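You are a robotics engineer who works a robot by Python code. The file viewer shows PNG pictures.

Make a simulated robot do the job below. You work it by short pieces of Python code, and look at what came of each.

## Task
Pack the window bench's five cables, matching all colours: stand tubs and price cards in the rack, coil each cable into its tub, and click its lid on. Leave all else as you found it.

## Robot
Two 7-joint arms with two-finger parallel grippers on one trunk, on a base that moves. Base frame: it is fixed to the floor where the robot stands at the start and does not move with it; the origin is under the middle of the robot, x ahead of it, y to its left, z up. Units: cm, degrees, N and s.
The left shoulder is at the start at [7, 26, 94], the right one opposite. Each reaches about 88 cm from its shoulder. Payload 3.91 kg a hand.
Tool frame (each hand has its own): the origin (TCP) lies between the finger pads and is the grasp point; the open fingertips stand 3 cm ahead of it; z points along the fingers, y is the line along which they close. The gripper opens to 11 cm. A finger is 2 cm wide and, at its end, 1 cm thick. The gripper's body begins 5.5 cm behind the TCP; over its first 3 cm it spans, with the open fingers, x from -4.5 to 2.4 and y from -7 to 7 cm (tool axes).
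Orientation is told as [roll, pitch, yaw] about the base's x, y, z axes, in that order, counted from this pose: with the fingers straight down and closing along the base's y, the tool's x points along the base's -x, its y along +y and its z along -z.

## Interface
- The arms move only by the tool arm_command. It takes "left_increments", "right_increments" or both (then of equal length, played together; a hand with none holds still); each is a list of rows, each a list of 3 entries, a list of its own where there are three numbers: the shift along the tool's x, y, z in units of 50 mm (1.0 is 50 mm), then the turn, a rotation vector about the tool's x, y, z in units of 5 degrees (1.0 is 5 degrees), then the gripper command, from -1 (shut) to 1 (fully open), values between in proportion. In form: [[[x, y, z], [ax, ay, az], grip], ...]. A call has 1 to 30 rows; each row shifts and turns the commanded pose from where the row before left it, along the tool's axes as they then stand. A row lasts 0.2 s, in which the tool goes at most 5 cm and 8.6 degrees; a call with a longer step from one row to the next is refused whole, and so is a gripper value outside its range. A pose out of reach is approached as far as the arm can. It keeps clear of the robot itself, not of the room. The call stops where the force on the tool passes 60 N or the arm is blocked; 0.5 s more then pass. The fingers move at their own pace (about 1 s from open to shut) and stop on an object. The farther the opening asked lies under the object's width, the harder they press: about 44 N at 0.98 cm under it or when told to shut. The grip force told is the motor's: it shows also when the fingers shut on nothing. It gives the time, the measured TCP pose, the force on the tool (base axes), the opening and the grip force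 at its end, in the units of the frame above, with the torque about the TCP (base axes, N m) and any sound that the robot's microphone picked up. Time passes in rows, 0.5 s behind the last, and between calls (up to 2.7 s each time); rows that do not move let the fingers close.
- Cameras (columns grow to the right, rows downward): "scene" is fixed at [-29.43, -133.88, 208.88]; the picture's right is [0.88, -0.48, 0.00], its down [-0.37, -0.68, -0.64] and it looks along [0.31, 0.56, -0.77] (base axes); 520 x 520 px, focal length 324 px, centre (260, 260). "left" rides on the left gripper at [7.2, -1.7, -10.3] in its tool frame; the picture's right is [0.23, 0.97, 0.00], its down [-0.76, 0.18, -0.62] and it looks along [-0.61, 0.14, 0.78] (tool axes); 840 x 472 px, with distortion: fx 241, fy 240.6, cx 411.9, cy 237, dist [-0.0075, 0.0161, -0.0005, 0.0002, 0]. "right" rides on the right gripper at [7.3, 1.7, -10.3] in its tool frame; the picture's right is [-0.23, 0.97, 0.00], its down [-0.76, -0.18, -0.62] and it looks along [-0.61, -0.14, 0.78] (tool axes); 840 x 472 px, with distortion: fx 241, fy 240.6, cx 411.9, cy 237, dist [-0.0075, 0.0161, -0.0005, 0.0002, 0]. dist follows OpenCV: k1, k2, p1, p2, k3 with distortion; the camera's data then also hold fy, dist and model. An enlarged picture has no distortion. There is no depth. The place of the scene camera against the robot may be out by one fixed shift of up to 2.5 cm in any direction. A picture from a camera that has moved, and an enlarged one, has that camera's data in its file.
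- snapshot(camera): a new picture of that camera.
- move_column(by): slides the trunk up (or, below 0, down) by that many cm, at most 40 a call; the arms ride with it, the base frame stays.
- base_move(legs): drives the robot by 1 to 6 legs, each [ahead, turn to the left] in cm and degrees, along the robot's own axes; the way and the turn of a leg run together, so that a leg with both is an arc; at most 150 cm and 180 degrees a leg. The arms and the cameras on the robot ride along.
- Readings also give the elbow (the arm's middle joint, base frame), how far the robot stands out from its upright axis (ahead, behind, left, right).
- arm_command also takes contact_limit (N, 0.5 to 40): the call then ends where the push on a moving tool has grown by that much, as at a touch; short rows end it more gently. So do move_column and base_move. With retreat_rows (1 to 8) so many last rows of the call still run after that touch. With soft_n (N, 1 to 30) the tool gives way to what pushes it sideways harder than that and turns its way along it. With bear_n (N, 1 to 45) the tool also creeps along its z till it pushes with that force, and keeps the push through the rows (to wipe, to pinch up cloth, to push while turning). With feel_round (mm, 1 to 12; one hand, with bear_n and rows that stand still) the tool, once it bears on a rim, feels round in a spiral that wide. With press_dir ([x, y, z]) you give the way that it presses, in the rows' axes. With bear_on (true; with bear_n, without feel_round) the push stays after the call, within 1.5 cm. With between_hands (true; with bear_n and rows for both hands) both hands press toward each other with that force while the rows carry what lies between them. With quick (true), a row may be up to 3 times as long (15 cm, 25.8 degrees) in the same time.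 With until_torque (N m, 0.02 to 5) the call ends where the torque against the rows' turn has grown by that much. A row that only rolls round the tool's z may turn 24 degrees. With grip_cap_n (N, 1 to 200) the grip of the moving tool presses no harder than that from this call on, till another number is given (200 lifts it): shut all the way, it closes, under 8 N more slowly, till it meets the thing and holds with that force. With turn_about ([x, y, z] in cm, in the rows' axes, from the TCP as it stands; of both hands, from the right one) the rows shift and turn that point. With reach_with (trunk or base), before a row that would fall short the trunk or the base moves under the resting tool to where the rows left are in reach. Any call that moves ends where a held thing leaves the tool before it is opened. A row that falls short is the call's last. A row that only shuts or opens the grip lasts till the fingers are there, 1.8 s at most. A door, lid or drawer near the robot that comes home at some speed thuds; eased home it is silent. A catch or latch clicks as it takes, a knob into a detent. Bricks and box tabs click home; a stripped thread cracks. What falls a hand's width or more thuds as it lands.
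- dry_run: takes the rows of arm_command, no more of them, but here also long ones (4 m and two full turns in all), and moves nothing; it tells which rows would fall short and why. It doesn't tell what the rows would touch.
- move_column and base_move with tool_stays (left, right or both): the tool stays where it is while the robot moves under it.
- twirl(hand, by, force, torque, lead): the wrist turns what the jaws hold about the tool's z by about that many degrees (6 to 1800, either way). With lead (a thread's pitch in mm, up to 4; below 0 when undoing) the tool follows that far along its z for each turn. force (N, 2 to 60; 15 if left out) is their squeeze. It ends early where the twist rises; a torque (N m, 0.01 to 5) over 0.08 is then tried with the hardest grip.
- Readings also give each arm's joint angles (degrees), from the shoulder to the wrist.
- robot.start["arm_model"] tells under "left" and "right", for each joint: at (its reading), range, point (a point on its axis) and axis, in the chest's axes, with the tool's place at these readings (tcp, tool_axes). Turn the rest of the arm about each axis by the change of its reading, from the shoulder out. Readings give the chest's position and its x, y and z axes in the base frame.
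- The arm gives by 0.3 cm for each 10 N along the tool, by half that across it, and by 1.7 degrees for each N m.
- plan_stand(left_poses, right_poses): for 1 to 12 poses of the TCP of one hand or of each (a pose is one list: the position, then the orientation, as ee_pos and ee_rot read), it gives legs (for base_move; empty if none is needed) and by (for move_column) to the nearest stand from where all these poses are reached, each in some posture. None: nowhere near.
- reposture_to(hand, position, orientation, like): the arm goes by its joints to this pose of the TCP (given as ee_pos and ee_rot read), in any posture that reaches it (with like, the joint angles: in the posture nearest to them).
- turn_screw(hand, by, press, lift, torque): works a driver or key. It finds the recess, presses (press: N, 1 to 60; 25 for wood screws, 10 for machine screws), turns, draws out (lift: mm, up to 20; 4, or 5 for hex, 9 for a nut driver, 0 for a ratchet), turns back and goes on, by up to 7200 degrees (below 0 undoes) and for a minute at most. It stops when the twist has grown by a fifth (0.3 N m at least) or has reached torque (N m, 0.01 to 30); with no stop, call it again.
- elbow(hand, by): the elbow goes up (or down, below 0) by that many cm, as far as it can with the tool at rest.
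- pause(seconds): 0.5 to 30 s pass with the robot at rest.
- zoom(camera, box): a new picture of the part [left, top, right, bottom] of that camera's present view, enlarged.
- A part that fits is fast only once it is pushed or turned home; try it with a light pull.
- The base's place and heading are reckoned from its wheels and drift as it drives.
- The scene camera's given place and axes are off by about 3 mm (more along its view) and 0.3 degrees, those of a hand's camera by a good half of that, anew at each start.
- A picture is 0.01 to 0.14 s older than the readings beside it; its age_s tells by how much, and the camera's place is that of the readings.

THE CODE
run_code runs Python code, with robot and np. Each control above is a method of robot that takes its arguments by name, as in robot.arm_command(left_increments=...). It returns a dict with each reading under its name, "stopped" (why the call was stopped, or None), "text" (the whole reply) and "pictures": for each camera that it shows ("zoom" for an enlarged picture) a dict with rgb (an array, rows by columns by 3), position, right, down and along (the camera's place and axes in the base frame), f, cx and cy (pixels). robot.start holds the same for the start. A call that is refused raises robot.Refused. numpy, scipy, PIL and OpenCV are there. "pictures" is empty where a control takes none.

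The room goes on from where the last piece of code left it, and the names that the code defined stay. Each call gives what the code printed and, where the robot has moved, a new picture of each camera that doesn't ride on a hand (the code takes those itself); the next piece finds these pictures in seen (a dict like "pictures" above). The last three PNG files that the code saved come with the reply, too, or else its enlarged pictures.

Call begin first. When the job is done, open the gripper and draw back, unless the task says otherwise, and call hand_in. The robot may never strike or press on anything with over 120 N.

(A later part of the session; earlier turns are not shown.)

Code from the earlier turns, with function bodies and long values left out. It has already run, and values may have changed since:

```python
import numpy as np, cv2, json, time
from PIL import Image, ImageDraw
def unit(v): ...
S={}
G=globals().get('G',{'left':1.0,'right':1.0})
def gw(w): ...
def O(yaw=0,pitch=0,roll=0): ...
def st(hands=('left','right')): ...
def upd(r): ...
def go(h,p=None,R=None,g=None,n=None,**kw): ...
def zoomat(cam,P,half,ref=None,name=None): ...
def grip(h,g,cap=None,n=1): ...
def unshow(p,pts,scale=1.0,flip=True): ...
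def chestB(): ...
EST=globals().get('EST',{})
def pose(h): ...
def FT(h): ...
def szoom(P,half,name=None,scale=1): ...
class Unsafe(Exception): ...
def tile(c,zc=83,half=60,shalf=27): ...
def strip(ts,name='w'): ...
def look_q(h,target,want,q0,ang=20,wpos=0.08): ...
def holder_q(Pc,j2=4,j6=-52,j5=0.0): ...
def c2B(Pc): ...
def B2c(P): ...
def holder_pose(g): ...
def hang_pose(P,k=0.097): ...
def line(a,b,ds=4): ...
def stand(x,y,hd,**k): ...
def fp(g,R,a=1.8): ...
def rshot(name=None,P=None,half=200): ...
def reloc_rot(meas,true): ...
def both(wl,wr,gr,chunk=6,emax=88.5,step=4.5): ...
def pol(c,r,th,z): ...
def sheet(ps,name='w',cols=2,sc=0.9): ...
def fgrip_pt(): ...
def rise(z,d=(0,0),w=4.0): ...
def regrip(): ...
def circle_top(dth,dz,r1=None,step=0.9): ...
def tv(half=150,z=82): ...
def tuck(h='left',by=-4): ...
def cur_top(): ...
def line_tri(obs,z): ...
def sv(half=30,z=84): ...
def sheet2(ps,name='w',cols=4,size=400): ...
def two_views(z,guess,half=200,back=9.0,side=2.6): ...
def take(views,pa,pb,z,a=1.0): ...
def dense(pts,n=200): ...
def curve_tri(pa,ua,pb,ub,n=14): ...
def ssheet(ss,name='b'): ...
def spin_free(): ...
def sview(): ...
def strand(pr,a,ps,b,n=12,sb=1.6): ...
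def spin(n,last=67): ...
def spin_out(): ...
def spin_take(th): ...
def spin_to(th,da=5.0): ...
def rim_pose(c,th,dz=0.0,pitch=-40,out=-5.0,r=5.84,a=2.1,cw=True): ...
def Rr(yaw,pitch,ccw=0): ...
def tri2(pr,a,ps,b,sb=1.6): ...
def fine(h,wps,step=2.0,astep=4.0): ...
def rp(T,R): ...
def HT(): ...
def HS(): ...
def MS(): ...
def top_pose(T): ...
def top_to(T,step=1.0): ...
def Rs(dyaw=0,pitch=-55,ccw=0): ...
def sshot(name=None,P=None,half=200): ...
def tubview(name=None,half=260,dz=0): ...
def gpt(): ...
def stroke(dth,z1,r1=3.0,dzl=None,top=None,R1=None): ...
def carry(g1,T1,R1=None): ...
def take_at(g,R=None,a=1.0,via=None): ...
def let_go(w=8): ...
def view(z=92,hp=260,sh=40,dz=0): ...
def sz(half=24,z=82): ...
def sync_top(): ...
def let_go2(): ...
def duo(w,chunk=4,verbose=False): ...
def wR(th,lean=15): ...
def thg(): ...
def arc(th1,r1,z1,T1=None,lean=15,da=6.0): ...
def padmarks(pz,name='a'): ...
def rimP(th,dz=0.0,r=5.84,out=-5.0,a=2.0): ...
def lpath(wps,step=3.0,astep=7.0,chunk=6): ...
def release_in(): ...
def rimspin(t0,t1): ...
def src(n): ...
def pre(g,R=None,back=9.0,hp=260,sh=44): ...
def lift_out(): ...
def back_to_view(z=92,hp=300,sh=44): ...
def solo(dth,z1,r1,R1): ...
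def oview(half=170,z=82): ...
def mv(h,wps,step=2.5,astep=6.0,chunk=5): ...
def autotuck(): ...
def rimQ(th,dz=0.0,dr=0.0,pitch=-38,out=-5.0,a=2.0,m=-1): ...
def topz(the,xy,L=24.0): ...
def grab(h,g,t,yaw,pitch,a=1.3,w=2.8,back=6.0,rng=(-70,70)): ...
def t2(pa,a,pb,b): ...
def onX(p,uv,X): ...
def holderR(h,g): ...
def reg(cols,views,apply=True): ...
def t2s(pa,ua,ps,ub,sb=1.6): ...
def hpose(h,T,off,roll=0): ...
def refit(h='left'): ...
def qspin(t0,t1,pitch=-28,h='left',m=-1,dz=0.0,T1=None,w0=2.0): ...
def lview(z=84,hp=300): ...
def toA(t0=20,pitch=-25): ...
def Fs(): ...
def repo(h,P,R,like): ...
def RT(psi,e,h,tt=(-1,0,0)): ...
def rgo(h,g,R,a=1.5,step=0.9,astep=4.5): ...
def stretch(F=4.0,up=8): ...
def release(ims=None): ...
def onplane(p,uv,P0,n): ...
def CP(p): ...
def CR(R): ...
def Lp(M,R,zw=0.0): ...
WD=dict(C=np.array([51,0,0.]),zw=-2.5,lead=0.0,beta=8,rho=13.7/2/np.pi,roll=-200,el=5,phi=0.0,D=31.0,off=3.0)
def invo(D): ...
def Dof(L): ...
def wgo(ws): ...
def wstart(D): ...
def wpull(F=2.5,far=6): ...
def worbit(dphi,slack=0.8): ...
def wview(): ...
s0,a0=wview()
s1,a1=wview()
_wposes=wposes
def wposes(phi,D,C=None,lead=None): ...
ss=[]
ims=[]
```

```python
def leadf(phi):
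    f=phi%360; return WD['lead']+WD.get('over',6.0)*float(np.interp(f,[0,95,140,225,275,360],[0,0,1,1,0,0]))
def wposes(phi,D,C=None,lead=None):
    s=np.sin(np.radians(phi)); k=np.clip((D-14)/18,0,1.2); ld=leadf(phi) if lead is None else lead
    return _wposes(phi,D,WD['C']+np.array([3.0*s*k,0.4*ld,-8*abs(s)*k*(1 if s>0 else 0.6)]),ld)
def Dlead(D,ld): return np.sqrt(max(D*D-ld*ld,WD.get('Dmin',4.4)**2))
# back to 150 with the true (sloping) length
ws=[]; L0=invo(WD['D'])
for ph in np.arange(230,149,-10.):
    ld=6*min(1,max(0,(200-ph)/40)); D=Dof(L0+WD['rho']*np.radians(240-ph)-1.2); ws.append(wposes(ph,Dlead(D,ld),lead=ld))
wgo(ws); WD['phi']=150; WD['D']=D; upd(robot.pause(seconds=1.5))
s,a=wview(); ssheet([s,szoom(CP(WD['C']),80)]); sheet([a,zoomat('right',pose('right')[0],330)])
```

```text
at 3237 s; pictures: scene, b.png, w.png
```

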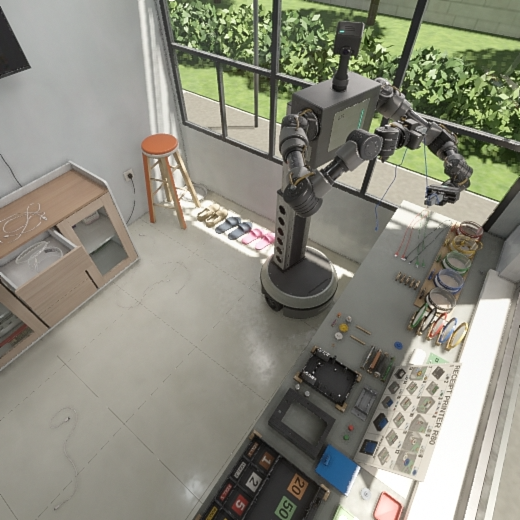

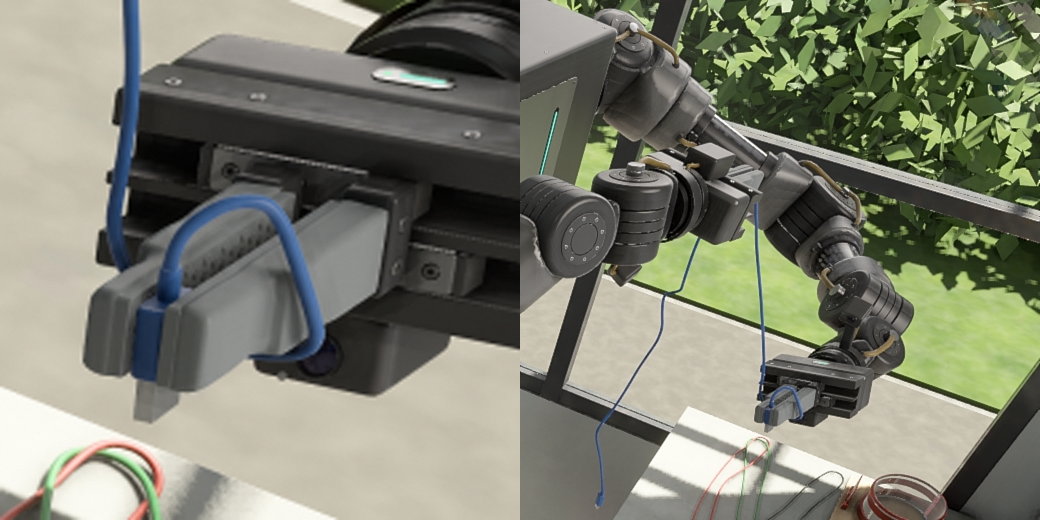

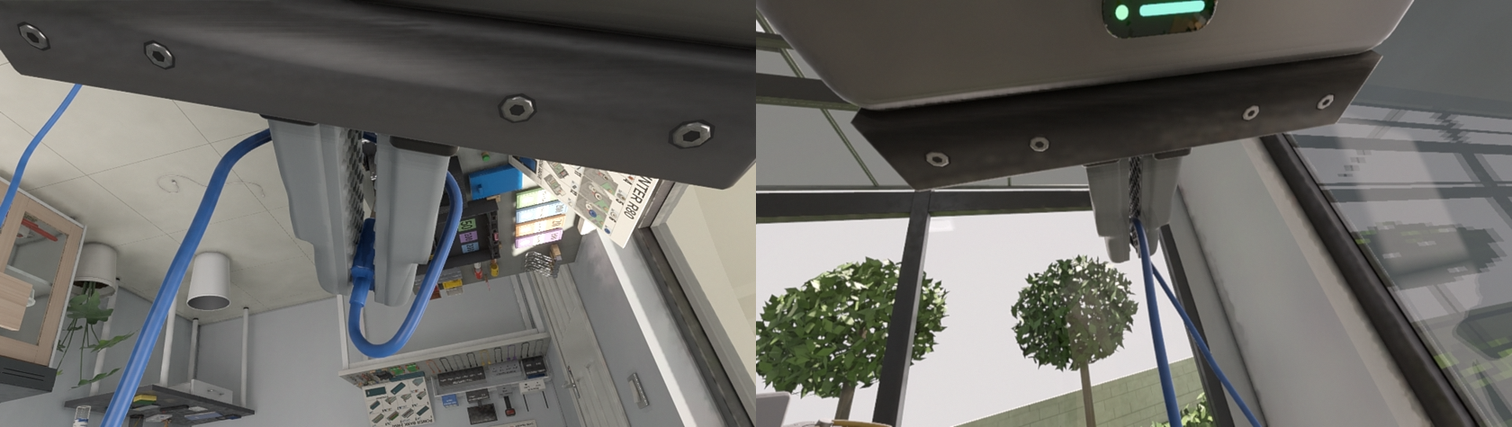

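```python
def wpull(F=2.5,far=5):
    pl,RL=pose('left'); p,R=pose('right'); u=unit(p+WD['off']*R[:,2]-(pl+WD['zw']*RL[:,2]))
    rr=go('right',p+far*u,R,step=0.35,quiet=True,contact_limit=F,check=False); EST.pop('right',None)
    pl,RL=pose('left'); pr_,RR=pose('right'); D=np.linalg.norm(pr_+WD['off']*RR[:,2]-(pl+WD['zw']*RL[:,2]))
    print('phi %4d  D %.2f -> %.2f  len %.2f  F %.1f'%(WD['phi'],WD['D'],D,invo(D),np.linalg.norm(FT('right')[0])),'' if rr['stopped'] else 'NO TENSION',S['right_gripper_width'],S['left_gripper_width']); WD['D']=D; return bool(rr['stopped'])
def worbit(dphi,slack=0.9):
    L0=invo(WD['D']); n=int(np.ceil(max(np.radians(dphi)*WD['D']/2/2.4,dphi/12))); ws=[]
    for s in np.linspace(0,1,n+1)[1:]:
        D=max(Dof(L0-WD['rho']*np.radians(dphi*s)-slack*min(1,3*s)),WD.get('Dmin',4.4)); ph=WD['phi']+dphi*s; ld=leadf(ph); ld=min(ld,0.6*D); ws.append(wposes(ph,Dlead(D,ld),lead=ld))
    wgo(ws); WD['phi']+=dphi; WD['D']=D
WD['lead']=-0.8; WD['over']=6.8
ss=[];ims=[]
worbit(90,slack=0.2); wpull(); s,a=wview(); ss.append(szoom(CP(WD['C']),80)); ims.append(a)
for k in range(2):
    worbit(60); wpull(); s,a=wview(); ss.append(s); ims.append(a)
ssheet(ss); sheet(ims+[zoomat('right',pose('right')[0],260)]); szoom(CP(WD['C']-[0,0,15]),90,'c',1.3); st()
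```

```text
phi  240  D 23.46 -> 24.82  len 21.49  F 0.5  0.3 0.66
phi  300  D 21.62 -> 23.05  len 19.73  F 1.8  0.3 0.66
phi  360  D 19.85 -> 20.99  len 17.68  F 0.3  0.3 0.66
left B [100.8   33.8  152.54] rpy [-104.5   69.4  -28.4] F [ 0.4 -0.4 -1.1] T [ 0.   -0.01  0.02] w 0.66 gf 23.3 q [  79   30  -54  108  -27   15 -109] elb [102.  80. 138.]
right B [100.48  32.51 131.39] rpy [ -6.9 -89.2  82.1] F [ 0.2 -0.   0.2] T [-0.02 -0.04 -0.01] w 0.3 gf 13.1 q [ 56  37 -54 108 -31  22  67] elb [ 73.  -5. 126.]
t 3251.0 chest [ 52.03  48.7  142.4 ] stopped stopped in row 5 (right hand): the force on the tool changed by as much as was asked; the commanded pose now lies on the row's line, as far along as the tool got {}
at 3251 s; pictures: scene, b.png, w.png, c.png
```

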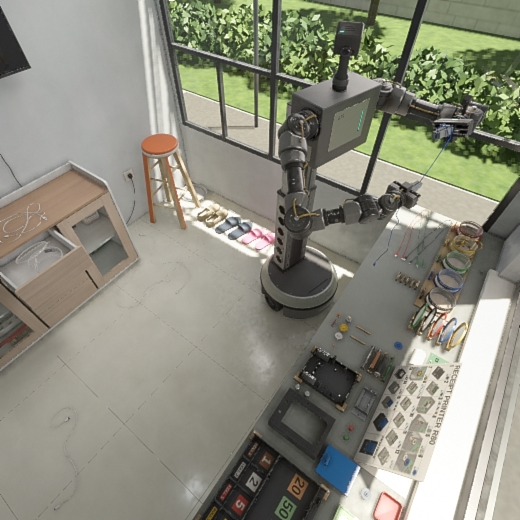

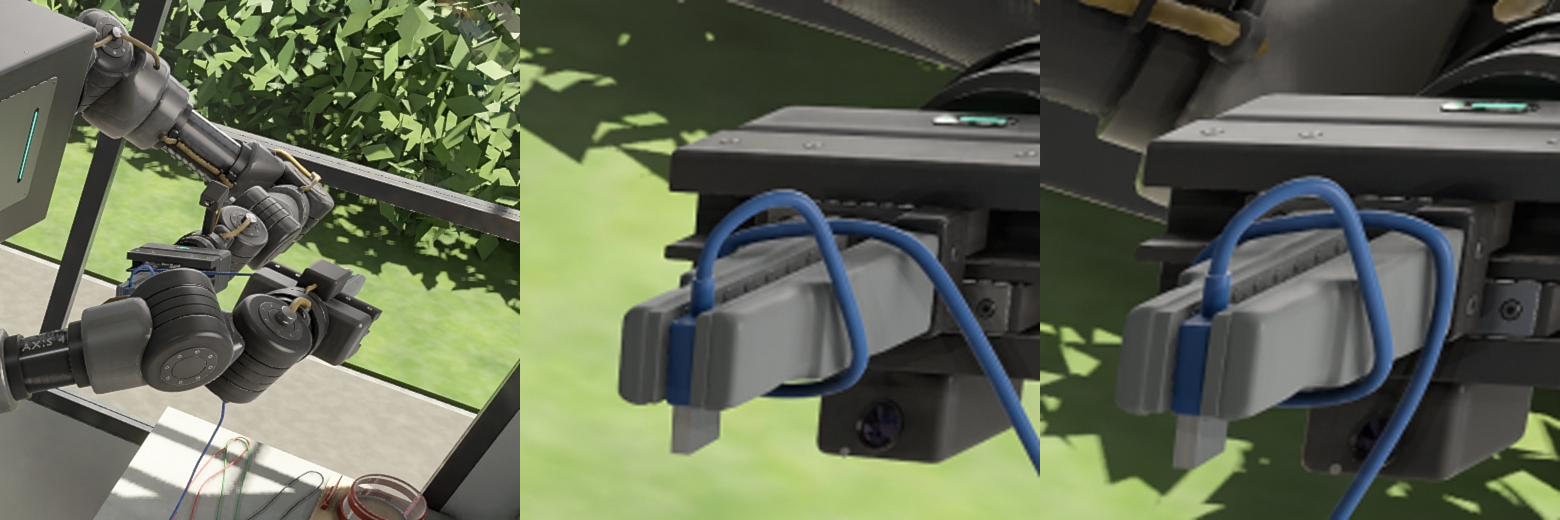

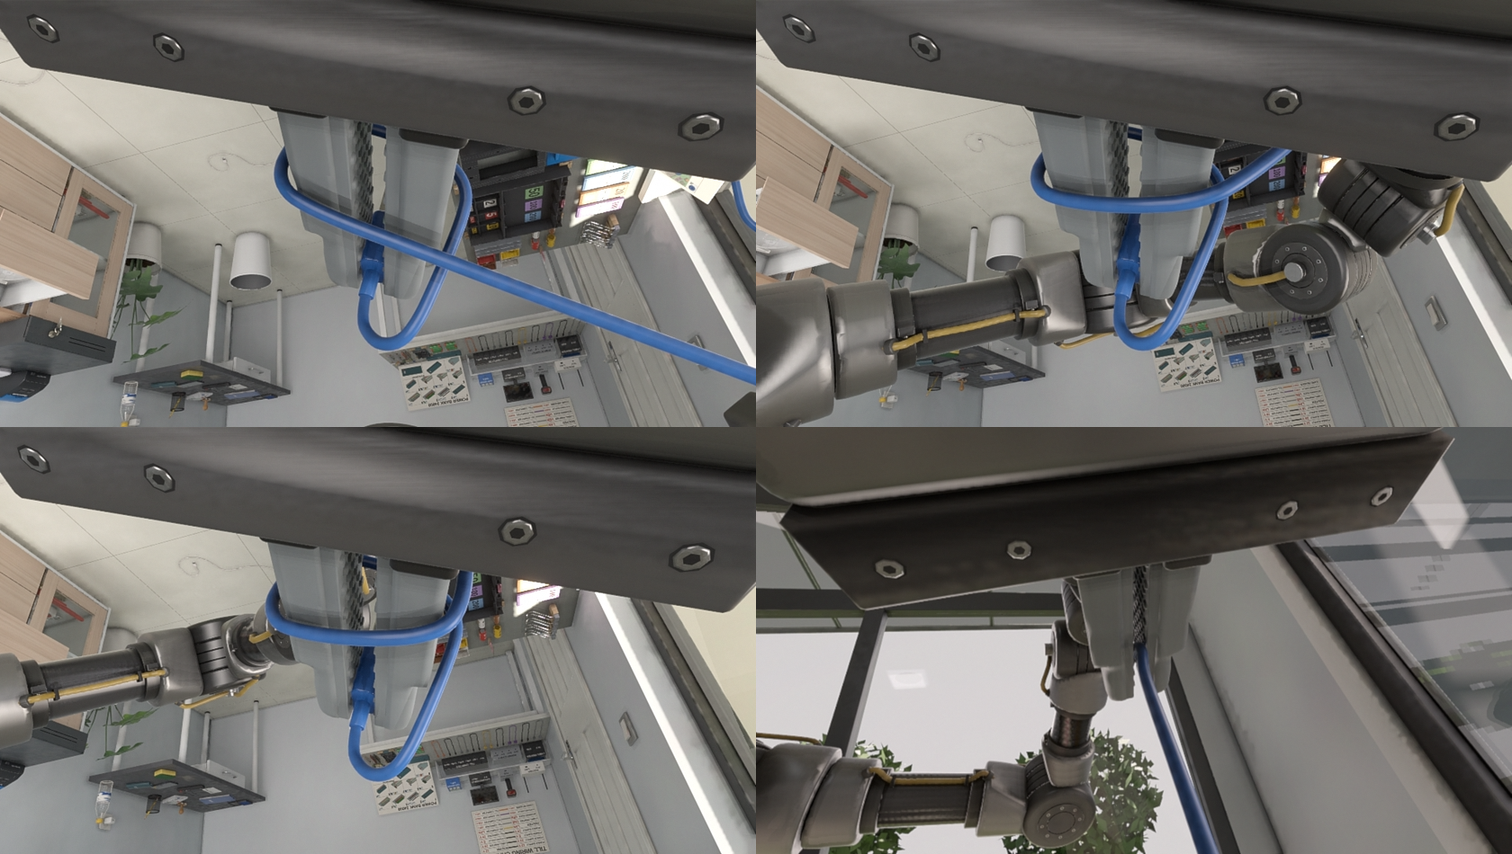

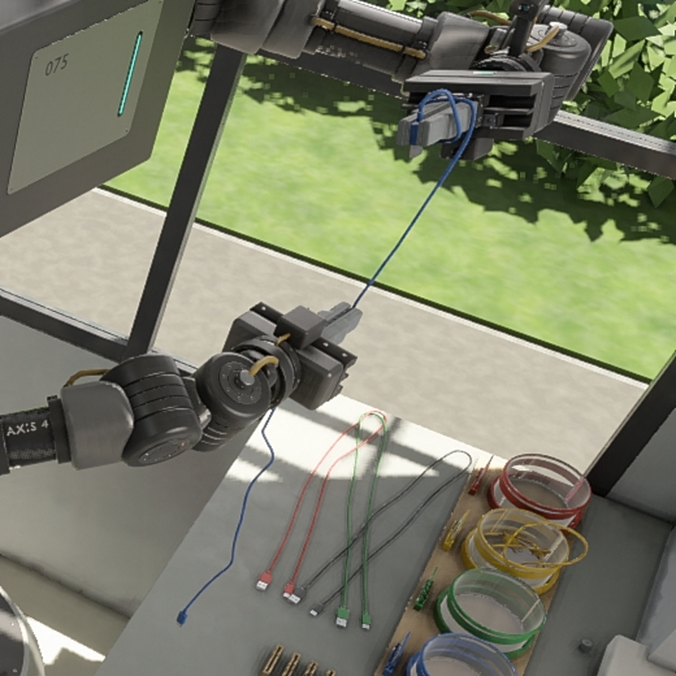

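```python
WD['rho']=14.0/2/np.pi
ss=[];ims=[]
for d in (60,60,60,60,60,60):
    worbit(d); wpull(); s,a=wview()
    if WD['phi']%120==0: ss.append(s); ims.append(a)
ssheet(ss); sheet(ims+[zoomat('right',pose('right')[0],260)]); szoom(CP(WD['C']-[0,0,15]),90,'c',1.3); st()
```

```text
phi  420  D 17.73 -> 18.34  len 14.98  F 1.8  0.3 0.65
phi  480  D 15.08 -> 15.33  len 11.99  F 0.6  0.3 0.66
phi  540  D 12.05 -> 13.49  len 10.18  F 1.5  0.3 0.66
phi  600  D 10.20 -> 11.31  len 8.03  F 1.2  0.3 0.66
phi  660  D 7.98 -> 8.82  len 5.60  F 0.5  0.3 0.66
phi  720  D 5.40 -> 6.32  len 3.21  F 0.4  0.3 0.66
left B [100.63  33.18 145.3 ] rpy [-104.4   69.4  -28.3] F [-0.5 -1.4  0.7] T [-0.02  0.04  0.03] w 0.66 gf 22.3 q [  71   31  -57  110  -23   14 -117] elb [101.  80. 133.]
right B [100.61  33.14 138.84] rpy [  9.6 -88.8  65.2] F [0.  0.3 0.2] T [ 0.05  0.01 -0.03] w 0.3 gf 13.9 q [ 62  35 -49 110 -36  18  76] elb [ 75.  -5. 129.]
t 3274.5 chest [ 52.04  48.71 142.4 ] stopped stopped in row 5 (right hand): the force on the tool changed by as much as was asked; the commanded pose now lies on the row's line, as far along as the tool got {}
at 3278 s; pictures: scene, b.png, w.png, c.png
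```

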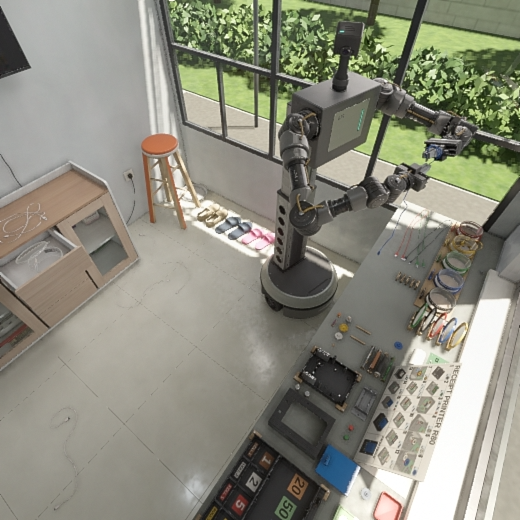

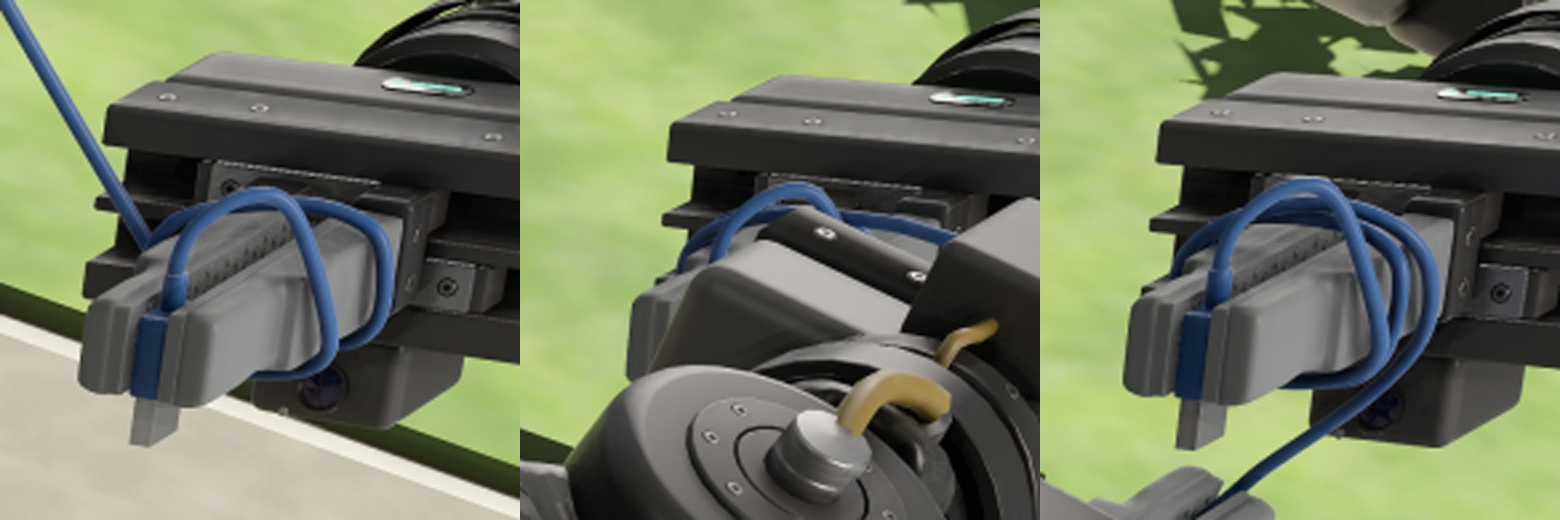

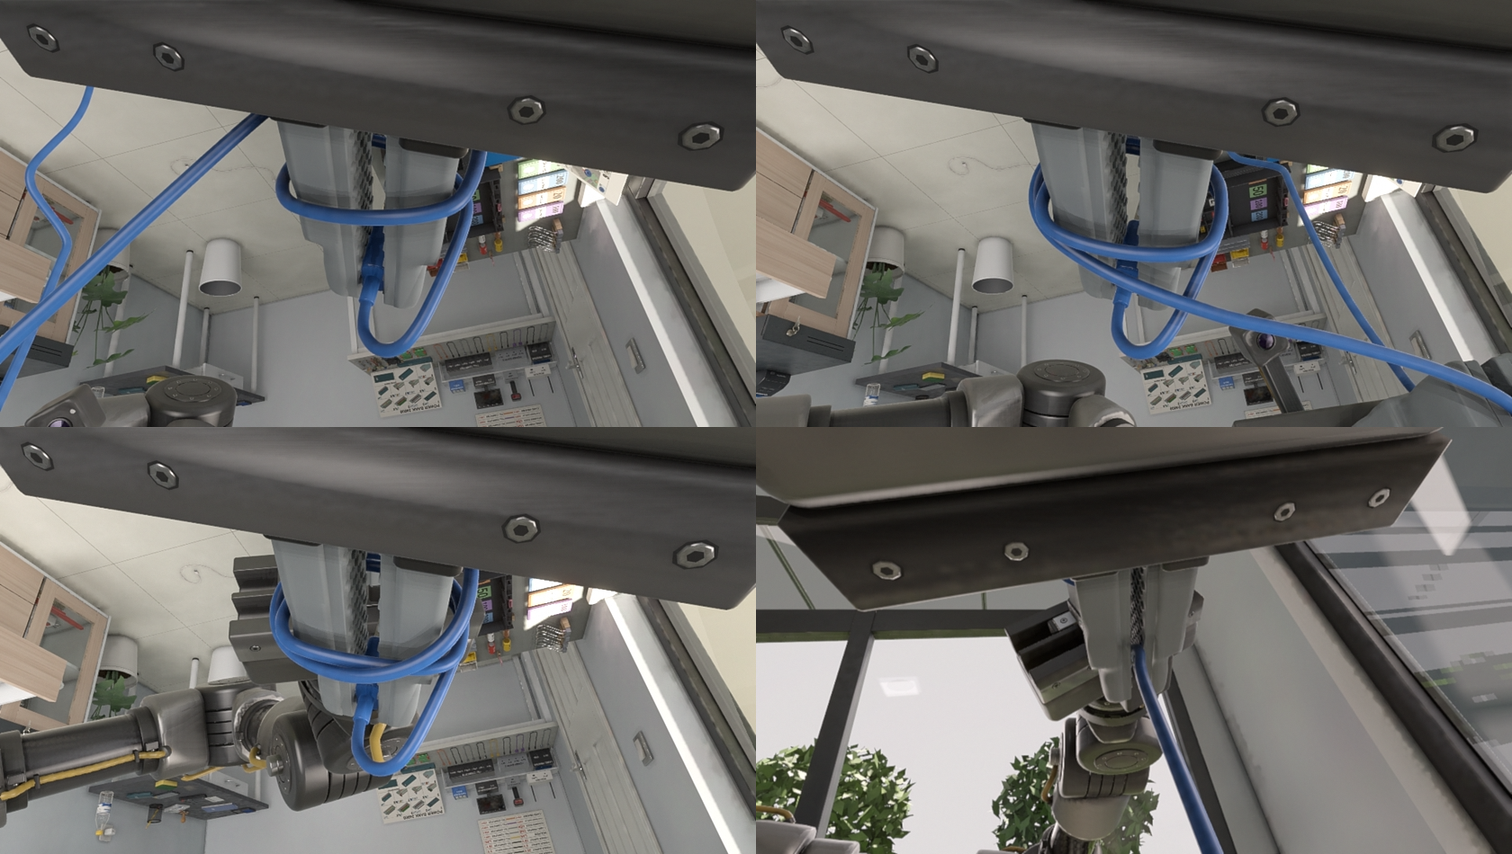

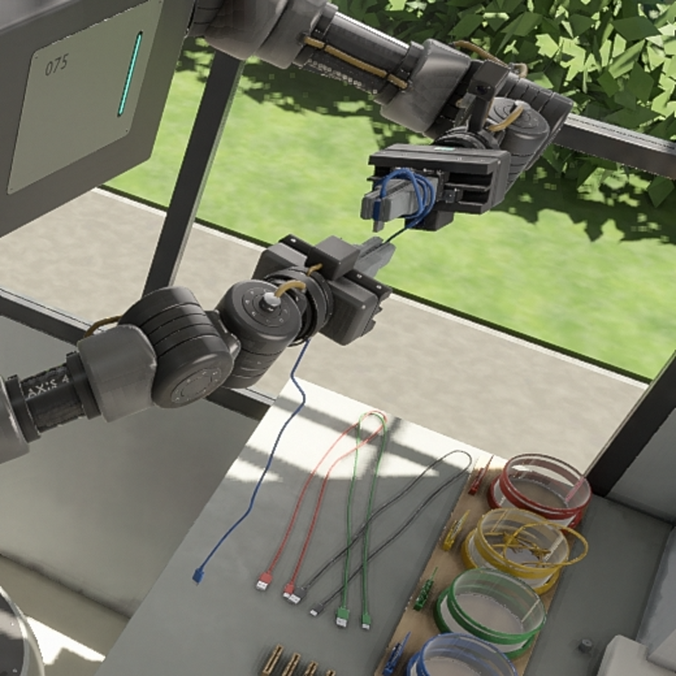

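```python
def wrelease():
    grip('right',gw(0.8),n=1); grip('right',gw(4),n=2); p,R=pose('right'); mv('right',[(p-7*R[:,2]-[0,0,2],R)],step=1.5,chunk=8)
def wraise(z=26):
    mv('left',[Lp([52,0,z],Rr(-80,-105,WD['roll']),WD['zw'])],step=1.8,astep=5,chunk=10)
def wpre(gc,Rg=None):
    Rg=O(35,-140) if Rg is None else Rg; gc=np.array(gc,float)
    mv('right',[(*Lp(gc-[7,9,0],O(55,-115),2.2),gw(5)),Lp(gc-[7,5,0],Rg,2.2)],step=2.5,astep=6,chunk=8); upd(robot.pause(seconds=2))
    return zoomat('right',CP(gc+[0,0,8]),330,name='a'),szoom(CP(gc+[0,0,0]),44,'c',1.6)
wrelease(); s0,a0=wview(); wraise(); s1,a1=wview()
pr,ps=wpre([54,0,-9]); I=Image.new('RGB',(1040+840,520)); I.paste(Image.fromarray(s0['rgb']),(0,0)); I.paste(Image.fromarray(s1['rgb']),(520,0)); I.paste(Image.fromarray(a1['rgb'][::-1,::-1].copy()),(1040,0)); I.save('b.png'); st()
```

```text
left B [102.13  33.07 169.06] rpy [-128.1   65.1  -40.3] F [-0.5 -0.1 -0.9] T [-0.02  0.    0.03] w 0.66 gf 23.1 q [ 92  24 -47 101 -27   3 -99] elb [102.  76. 146.]
right B [ 94.94  31.33 131.67] rpy [-179.9  -40.  -160.1] F [0.1 0.6 0.1] T [ 0.04 -0.03 -0.01] w 5.03 gf 0.0 q [  9  14 -44 119  19  21  11] elb [ 58.  13. 106.]
t 3297.5 chest [ 52.08  48.63 142.47] stopped None {}
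at 3298 s; pictures: scene, a.png, c.png, b.png
```

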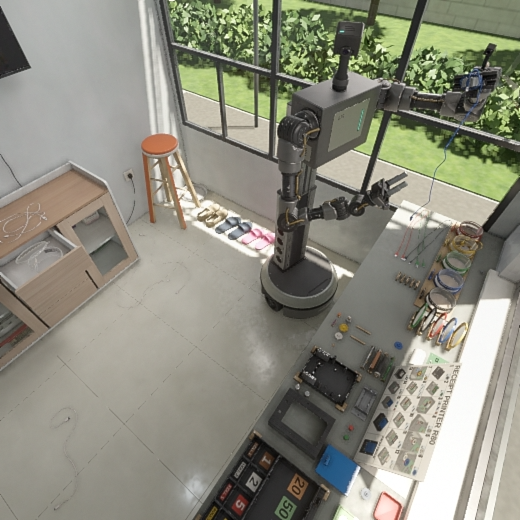

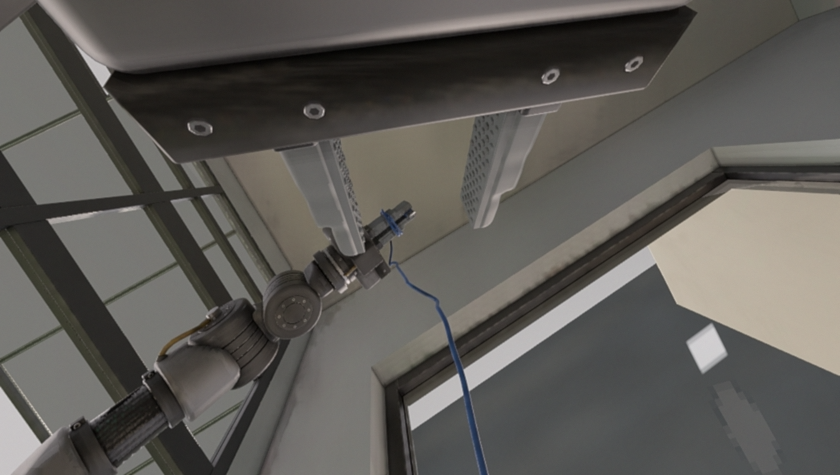

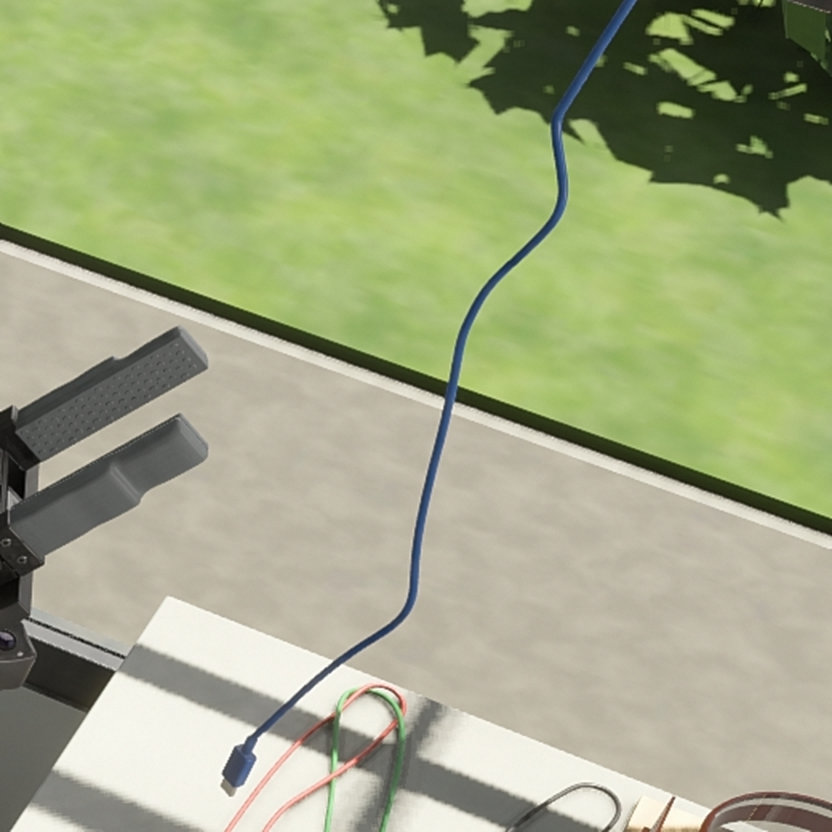

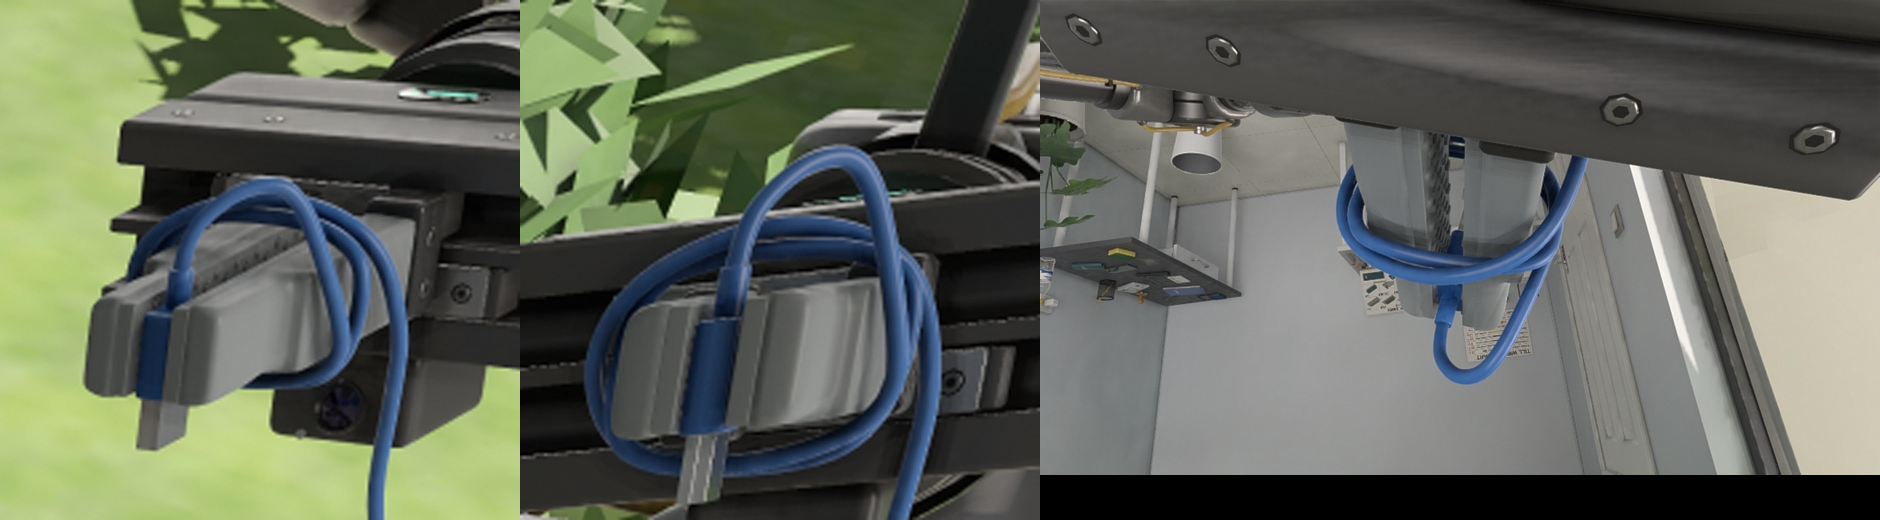

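```python
cv=curve_tri(pr,unshow(pr,[(438,305),(450,340),(463,378),(472,425),(483,472)]),ps,unshow(ps,[(560,205),(530,245),(490,285),(463,335),(452,400),(436,470),(420,540),(412,600),(395,625),(340,660)],1.6,False),10); print(cv.round(2))
```

```text
[[105.4   33.4  143.14   0.  ]
 [104.46  33.47 138.74   0.01]
 [104.69  33.6  137.07   0.  ]
 [105.01  33.72 135.84   0.  ]
 [105.29  33.86 134.76   0.02]
 [105.47  34.06 133.77   0.  ]
 [105.59  34.28 132.87   0.03]
 [105.71  34.46 132.07   0.02]
 [105.83  34.59 131.36   0.03]
 [105.9   34.68 130.67   0.04]]
at 3298 s; pictures: none, as the robot has not moved
```

```python
def wgrab(g,el=52,a=2.4,hd=35,cap=15,w=4):
    g=np.array(g,float); R=CR(O(hd,-90-el)); dh=unit(np.r_[R[:2,2],0])
    mv('right',[(fp(g,R,a)-6*dh,R,gw(w)),(fp(g,R,a),R)],step=1.3,chunk=8); a0=zoomat('right',g,200); s0=szoom(g,16)
    grip('right',-1,cap=cap,n=3); st('right'); a1=zoomat('right',g,200); s1=szoom(g,16); sheet([a0,a1]); ssheet([s0,s1])
    pl,RL=pose('left'); print('dist',np.linalg.norm(g-pl-WD['zw']*RL[:,2]).round(1))
wgrab([104.85,33.67,136.4],el=57,a=2.5)
```

```text
right B [103.55  33.23 134.3 ] rpy [ 180.   -33.  -159.7] F [ 0.  -0.4 -0.4] T [ 0.01 -0.03 -0.04] w 0.22 gf 21.0 q [ 21   3 -41 101  18  29  15] elb [ 67.  18. 108.]
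t 3309.6 chest [ 52.09  48.63 142.47] stopped None {}
dist 32.2
at 3310 s; pictures: scene, w.png, b.png
```

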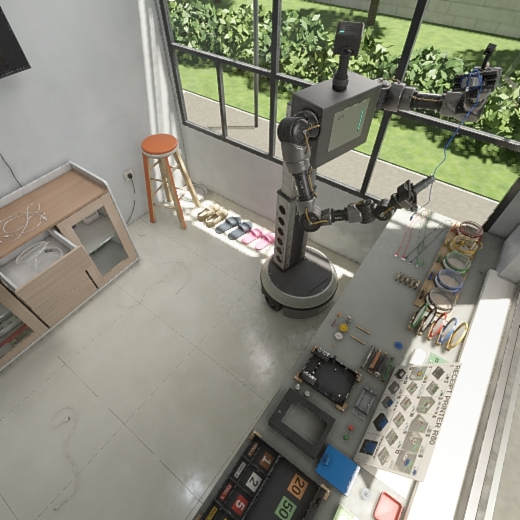

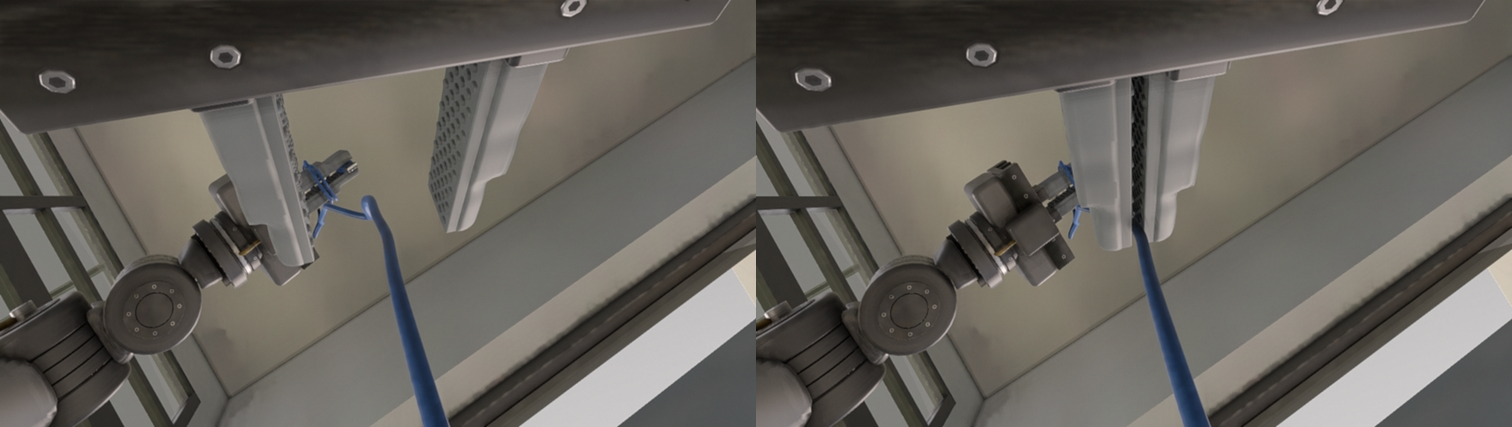

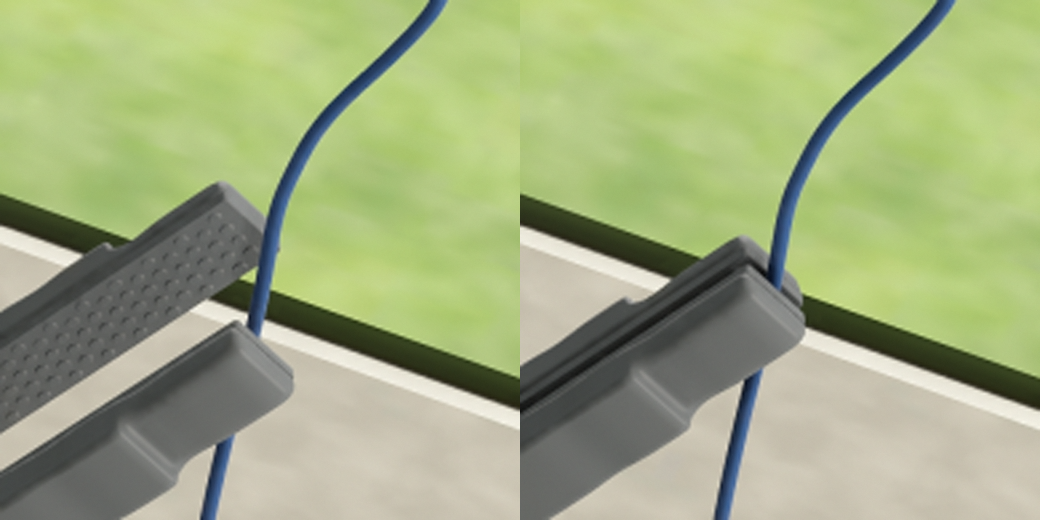

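```python
def wturn(steps,every=120):
    ss=[];ims=[]
    for d in steps:
        worbit(d); ok=wpull()
        if WD['phi']%every==0 or not ok: s,a=wview(); ss.append(s); ims.append(a)
        if not ok: break
    ssheet(ss[-3:]); sheet(ims[-3:]+[zoomat('right',pose('right')[0],260)]); szoom(CP(WD['C']-[0,0,10]),80,'c',1.3)
WD['over']=7.5
wstart(31); wpull(); wturn([60]*6)
```

```text
phi  720  D 31.00 -> 33.76  len 30.33  F 2.5  0.22 0.66
phi  780  D 30.52 -> 31.59  len 28.17  F 2.1  0.22 0.66
phi  840  D 28.35 -> 29.10  len 25.68  F 2.4  0.22 0.66
phi  900  D 25.85 -> 26.48  len 23.07  F 2.1  0.22 0.65
phi  960  D 23.23 -> 24.30  len 20.90  F 2.3  0.22 0.66
phi 1020  D 21.05 -> 22.32  len 18.93  F 1.2  0.22 0.66
phi 1080  D 19.07 -> 19.84  len 16.47  F 1.9  0.22 0.65
at 3353 s; pictures: scene, b.png, w.png, c.png
```

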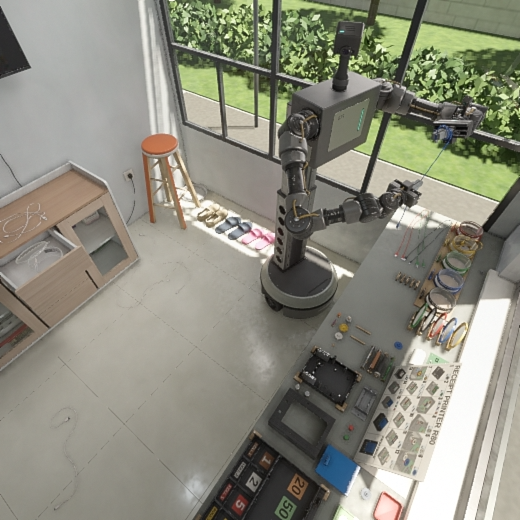

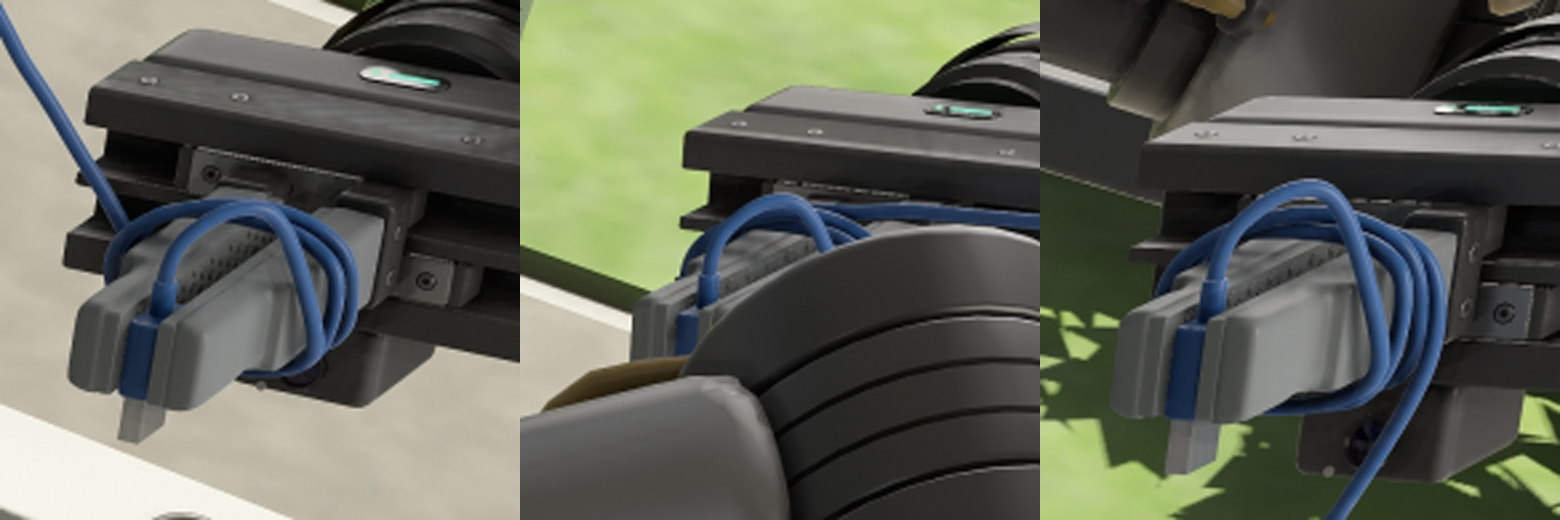

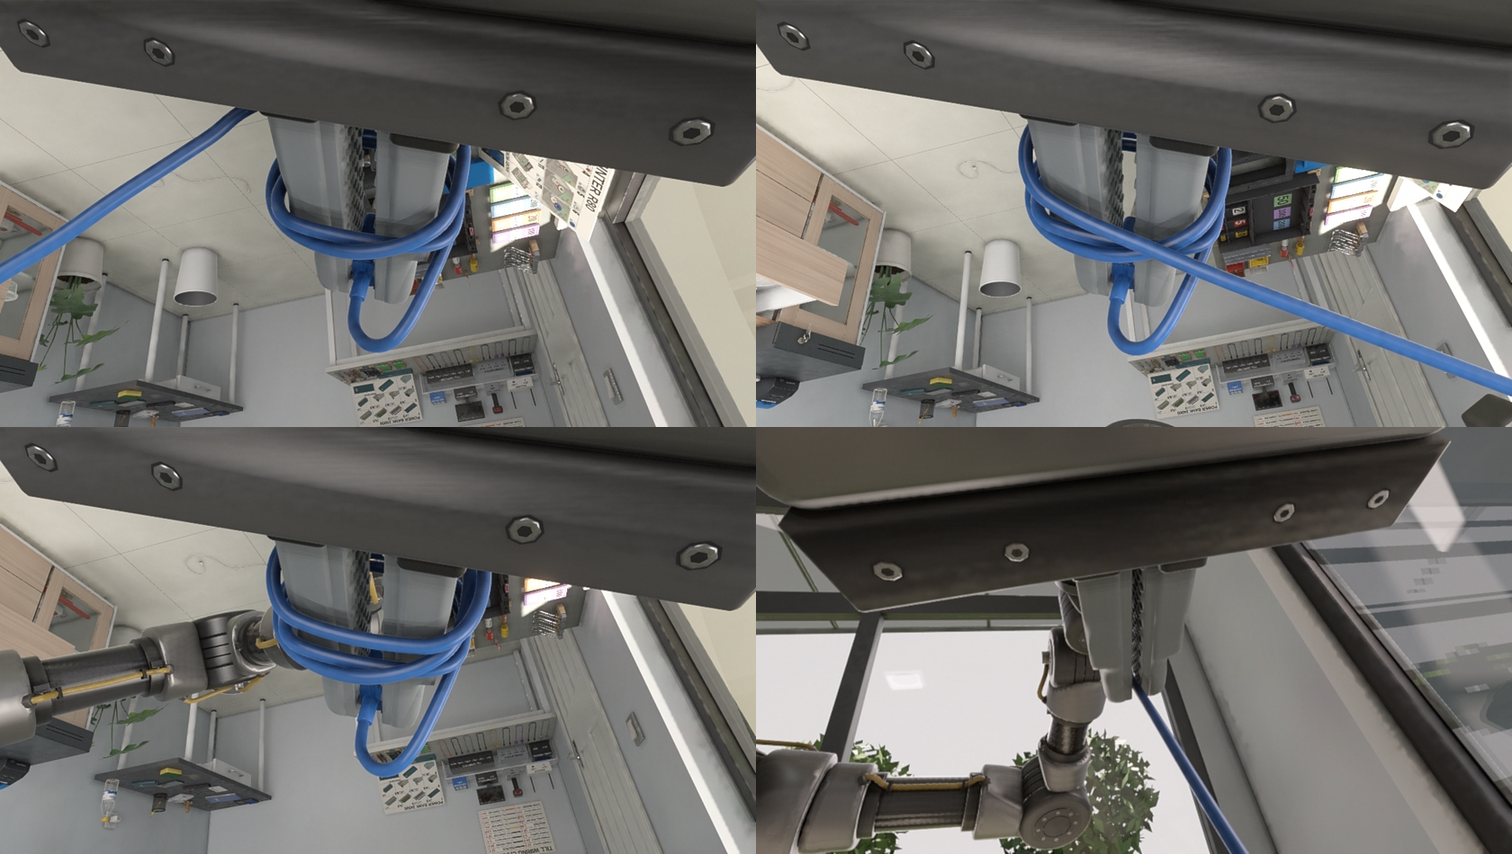

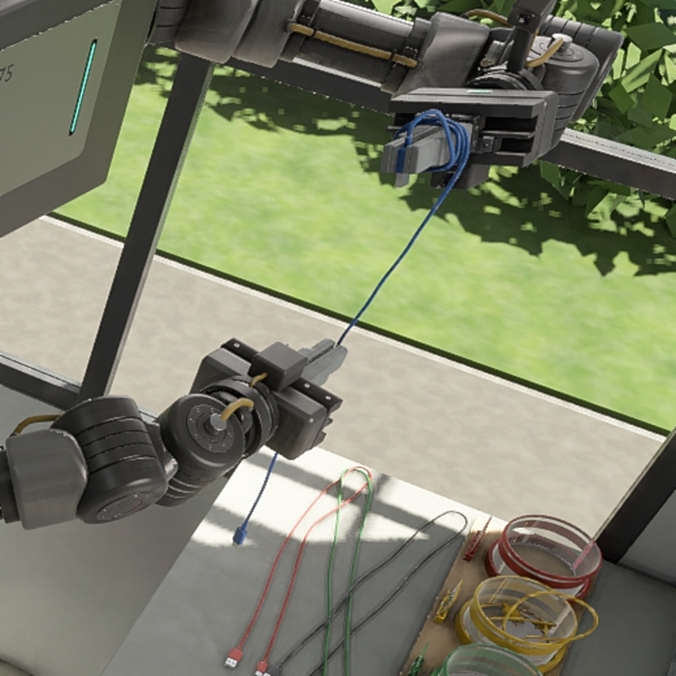

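```python
wturn([60]*6); st()
```

```text
phi 1140  D 16.59 -> 17.37  len 14.02  F 2.4  0.22 0.65
phi 1200  D 14.11 -> 14.65  len 11.32  F 2.2  0.22 0.65
phi 1260  D 11.37 -> 12.24  len 8.95  F 2.0  0.22 0.65
phi 1320  D 8.94 -> 10.32  len 7.07  F 0.4  0.22 0.65
phi 1380  D 6.97 -> 7.43  len 4.26  F 2.5  0.22 0.65
phi 1440  D 4.40 -> 4.89  len 1.90  F 2.3  0.19 0.65
left B [100.72  32.99 144.92] rpy [-104.4   69.4  -28.3] F [-0.3  0.9 -1. ] T [-0.02  0.02  0.03] w 0.65 gf 22.8 q [  72   31  -60  109  -21   14 -117] elb [101.  81. 134.]
right B [100.81  32.91 139.89] rpy [ 12.  -89.   63.2] F [ 1.3 -0.8  1.8] T [ 0.04  0.   -0.01] w 0.19 gf 21.3 q [ 62  34 -45 110 -39  19  76] elb [ 76.  -4. 129.]
t 3376.9 chest [ 52.08  48.63 142.51] stopped stopped in row 3 (right hand): the force on the tool changed by as much as was asked; the commanded pose now lies on the row's line, as far along as the tool got {}
at 3380 s; pictures: scene, b.png, w.png, c.png
```

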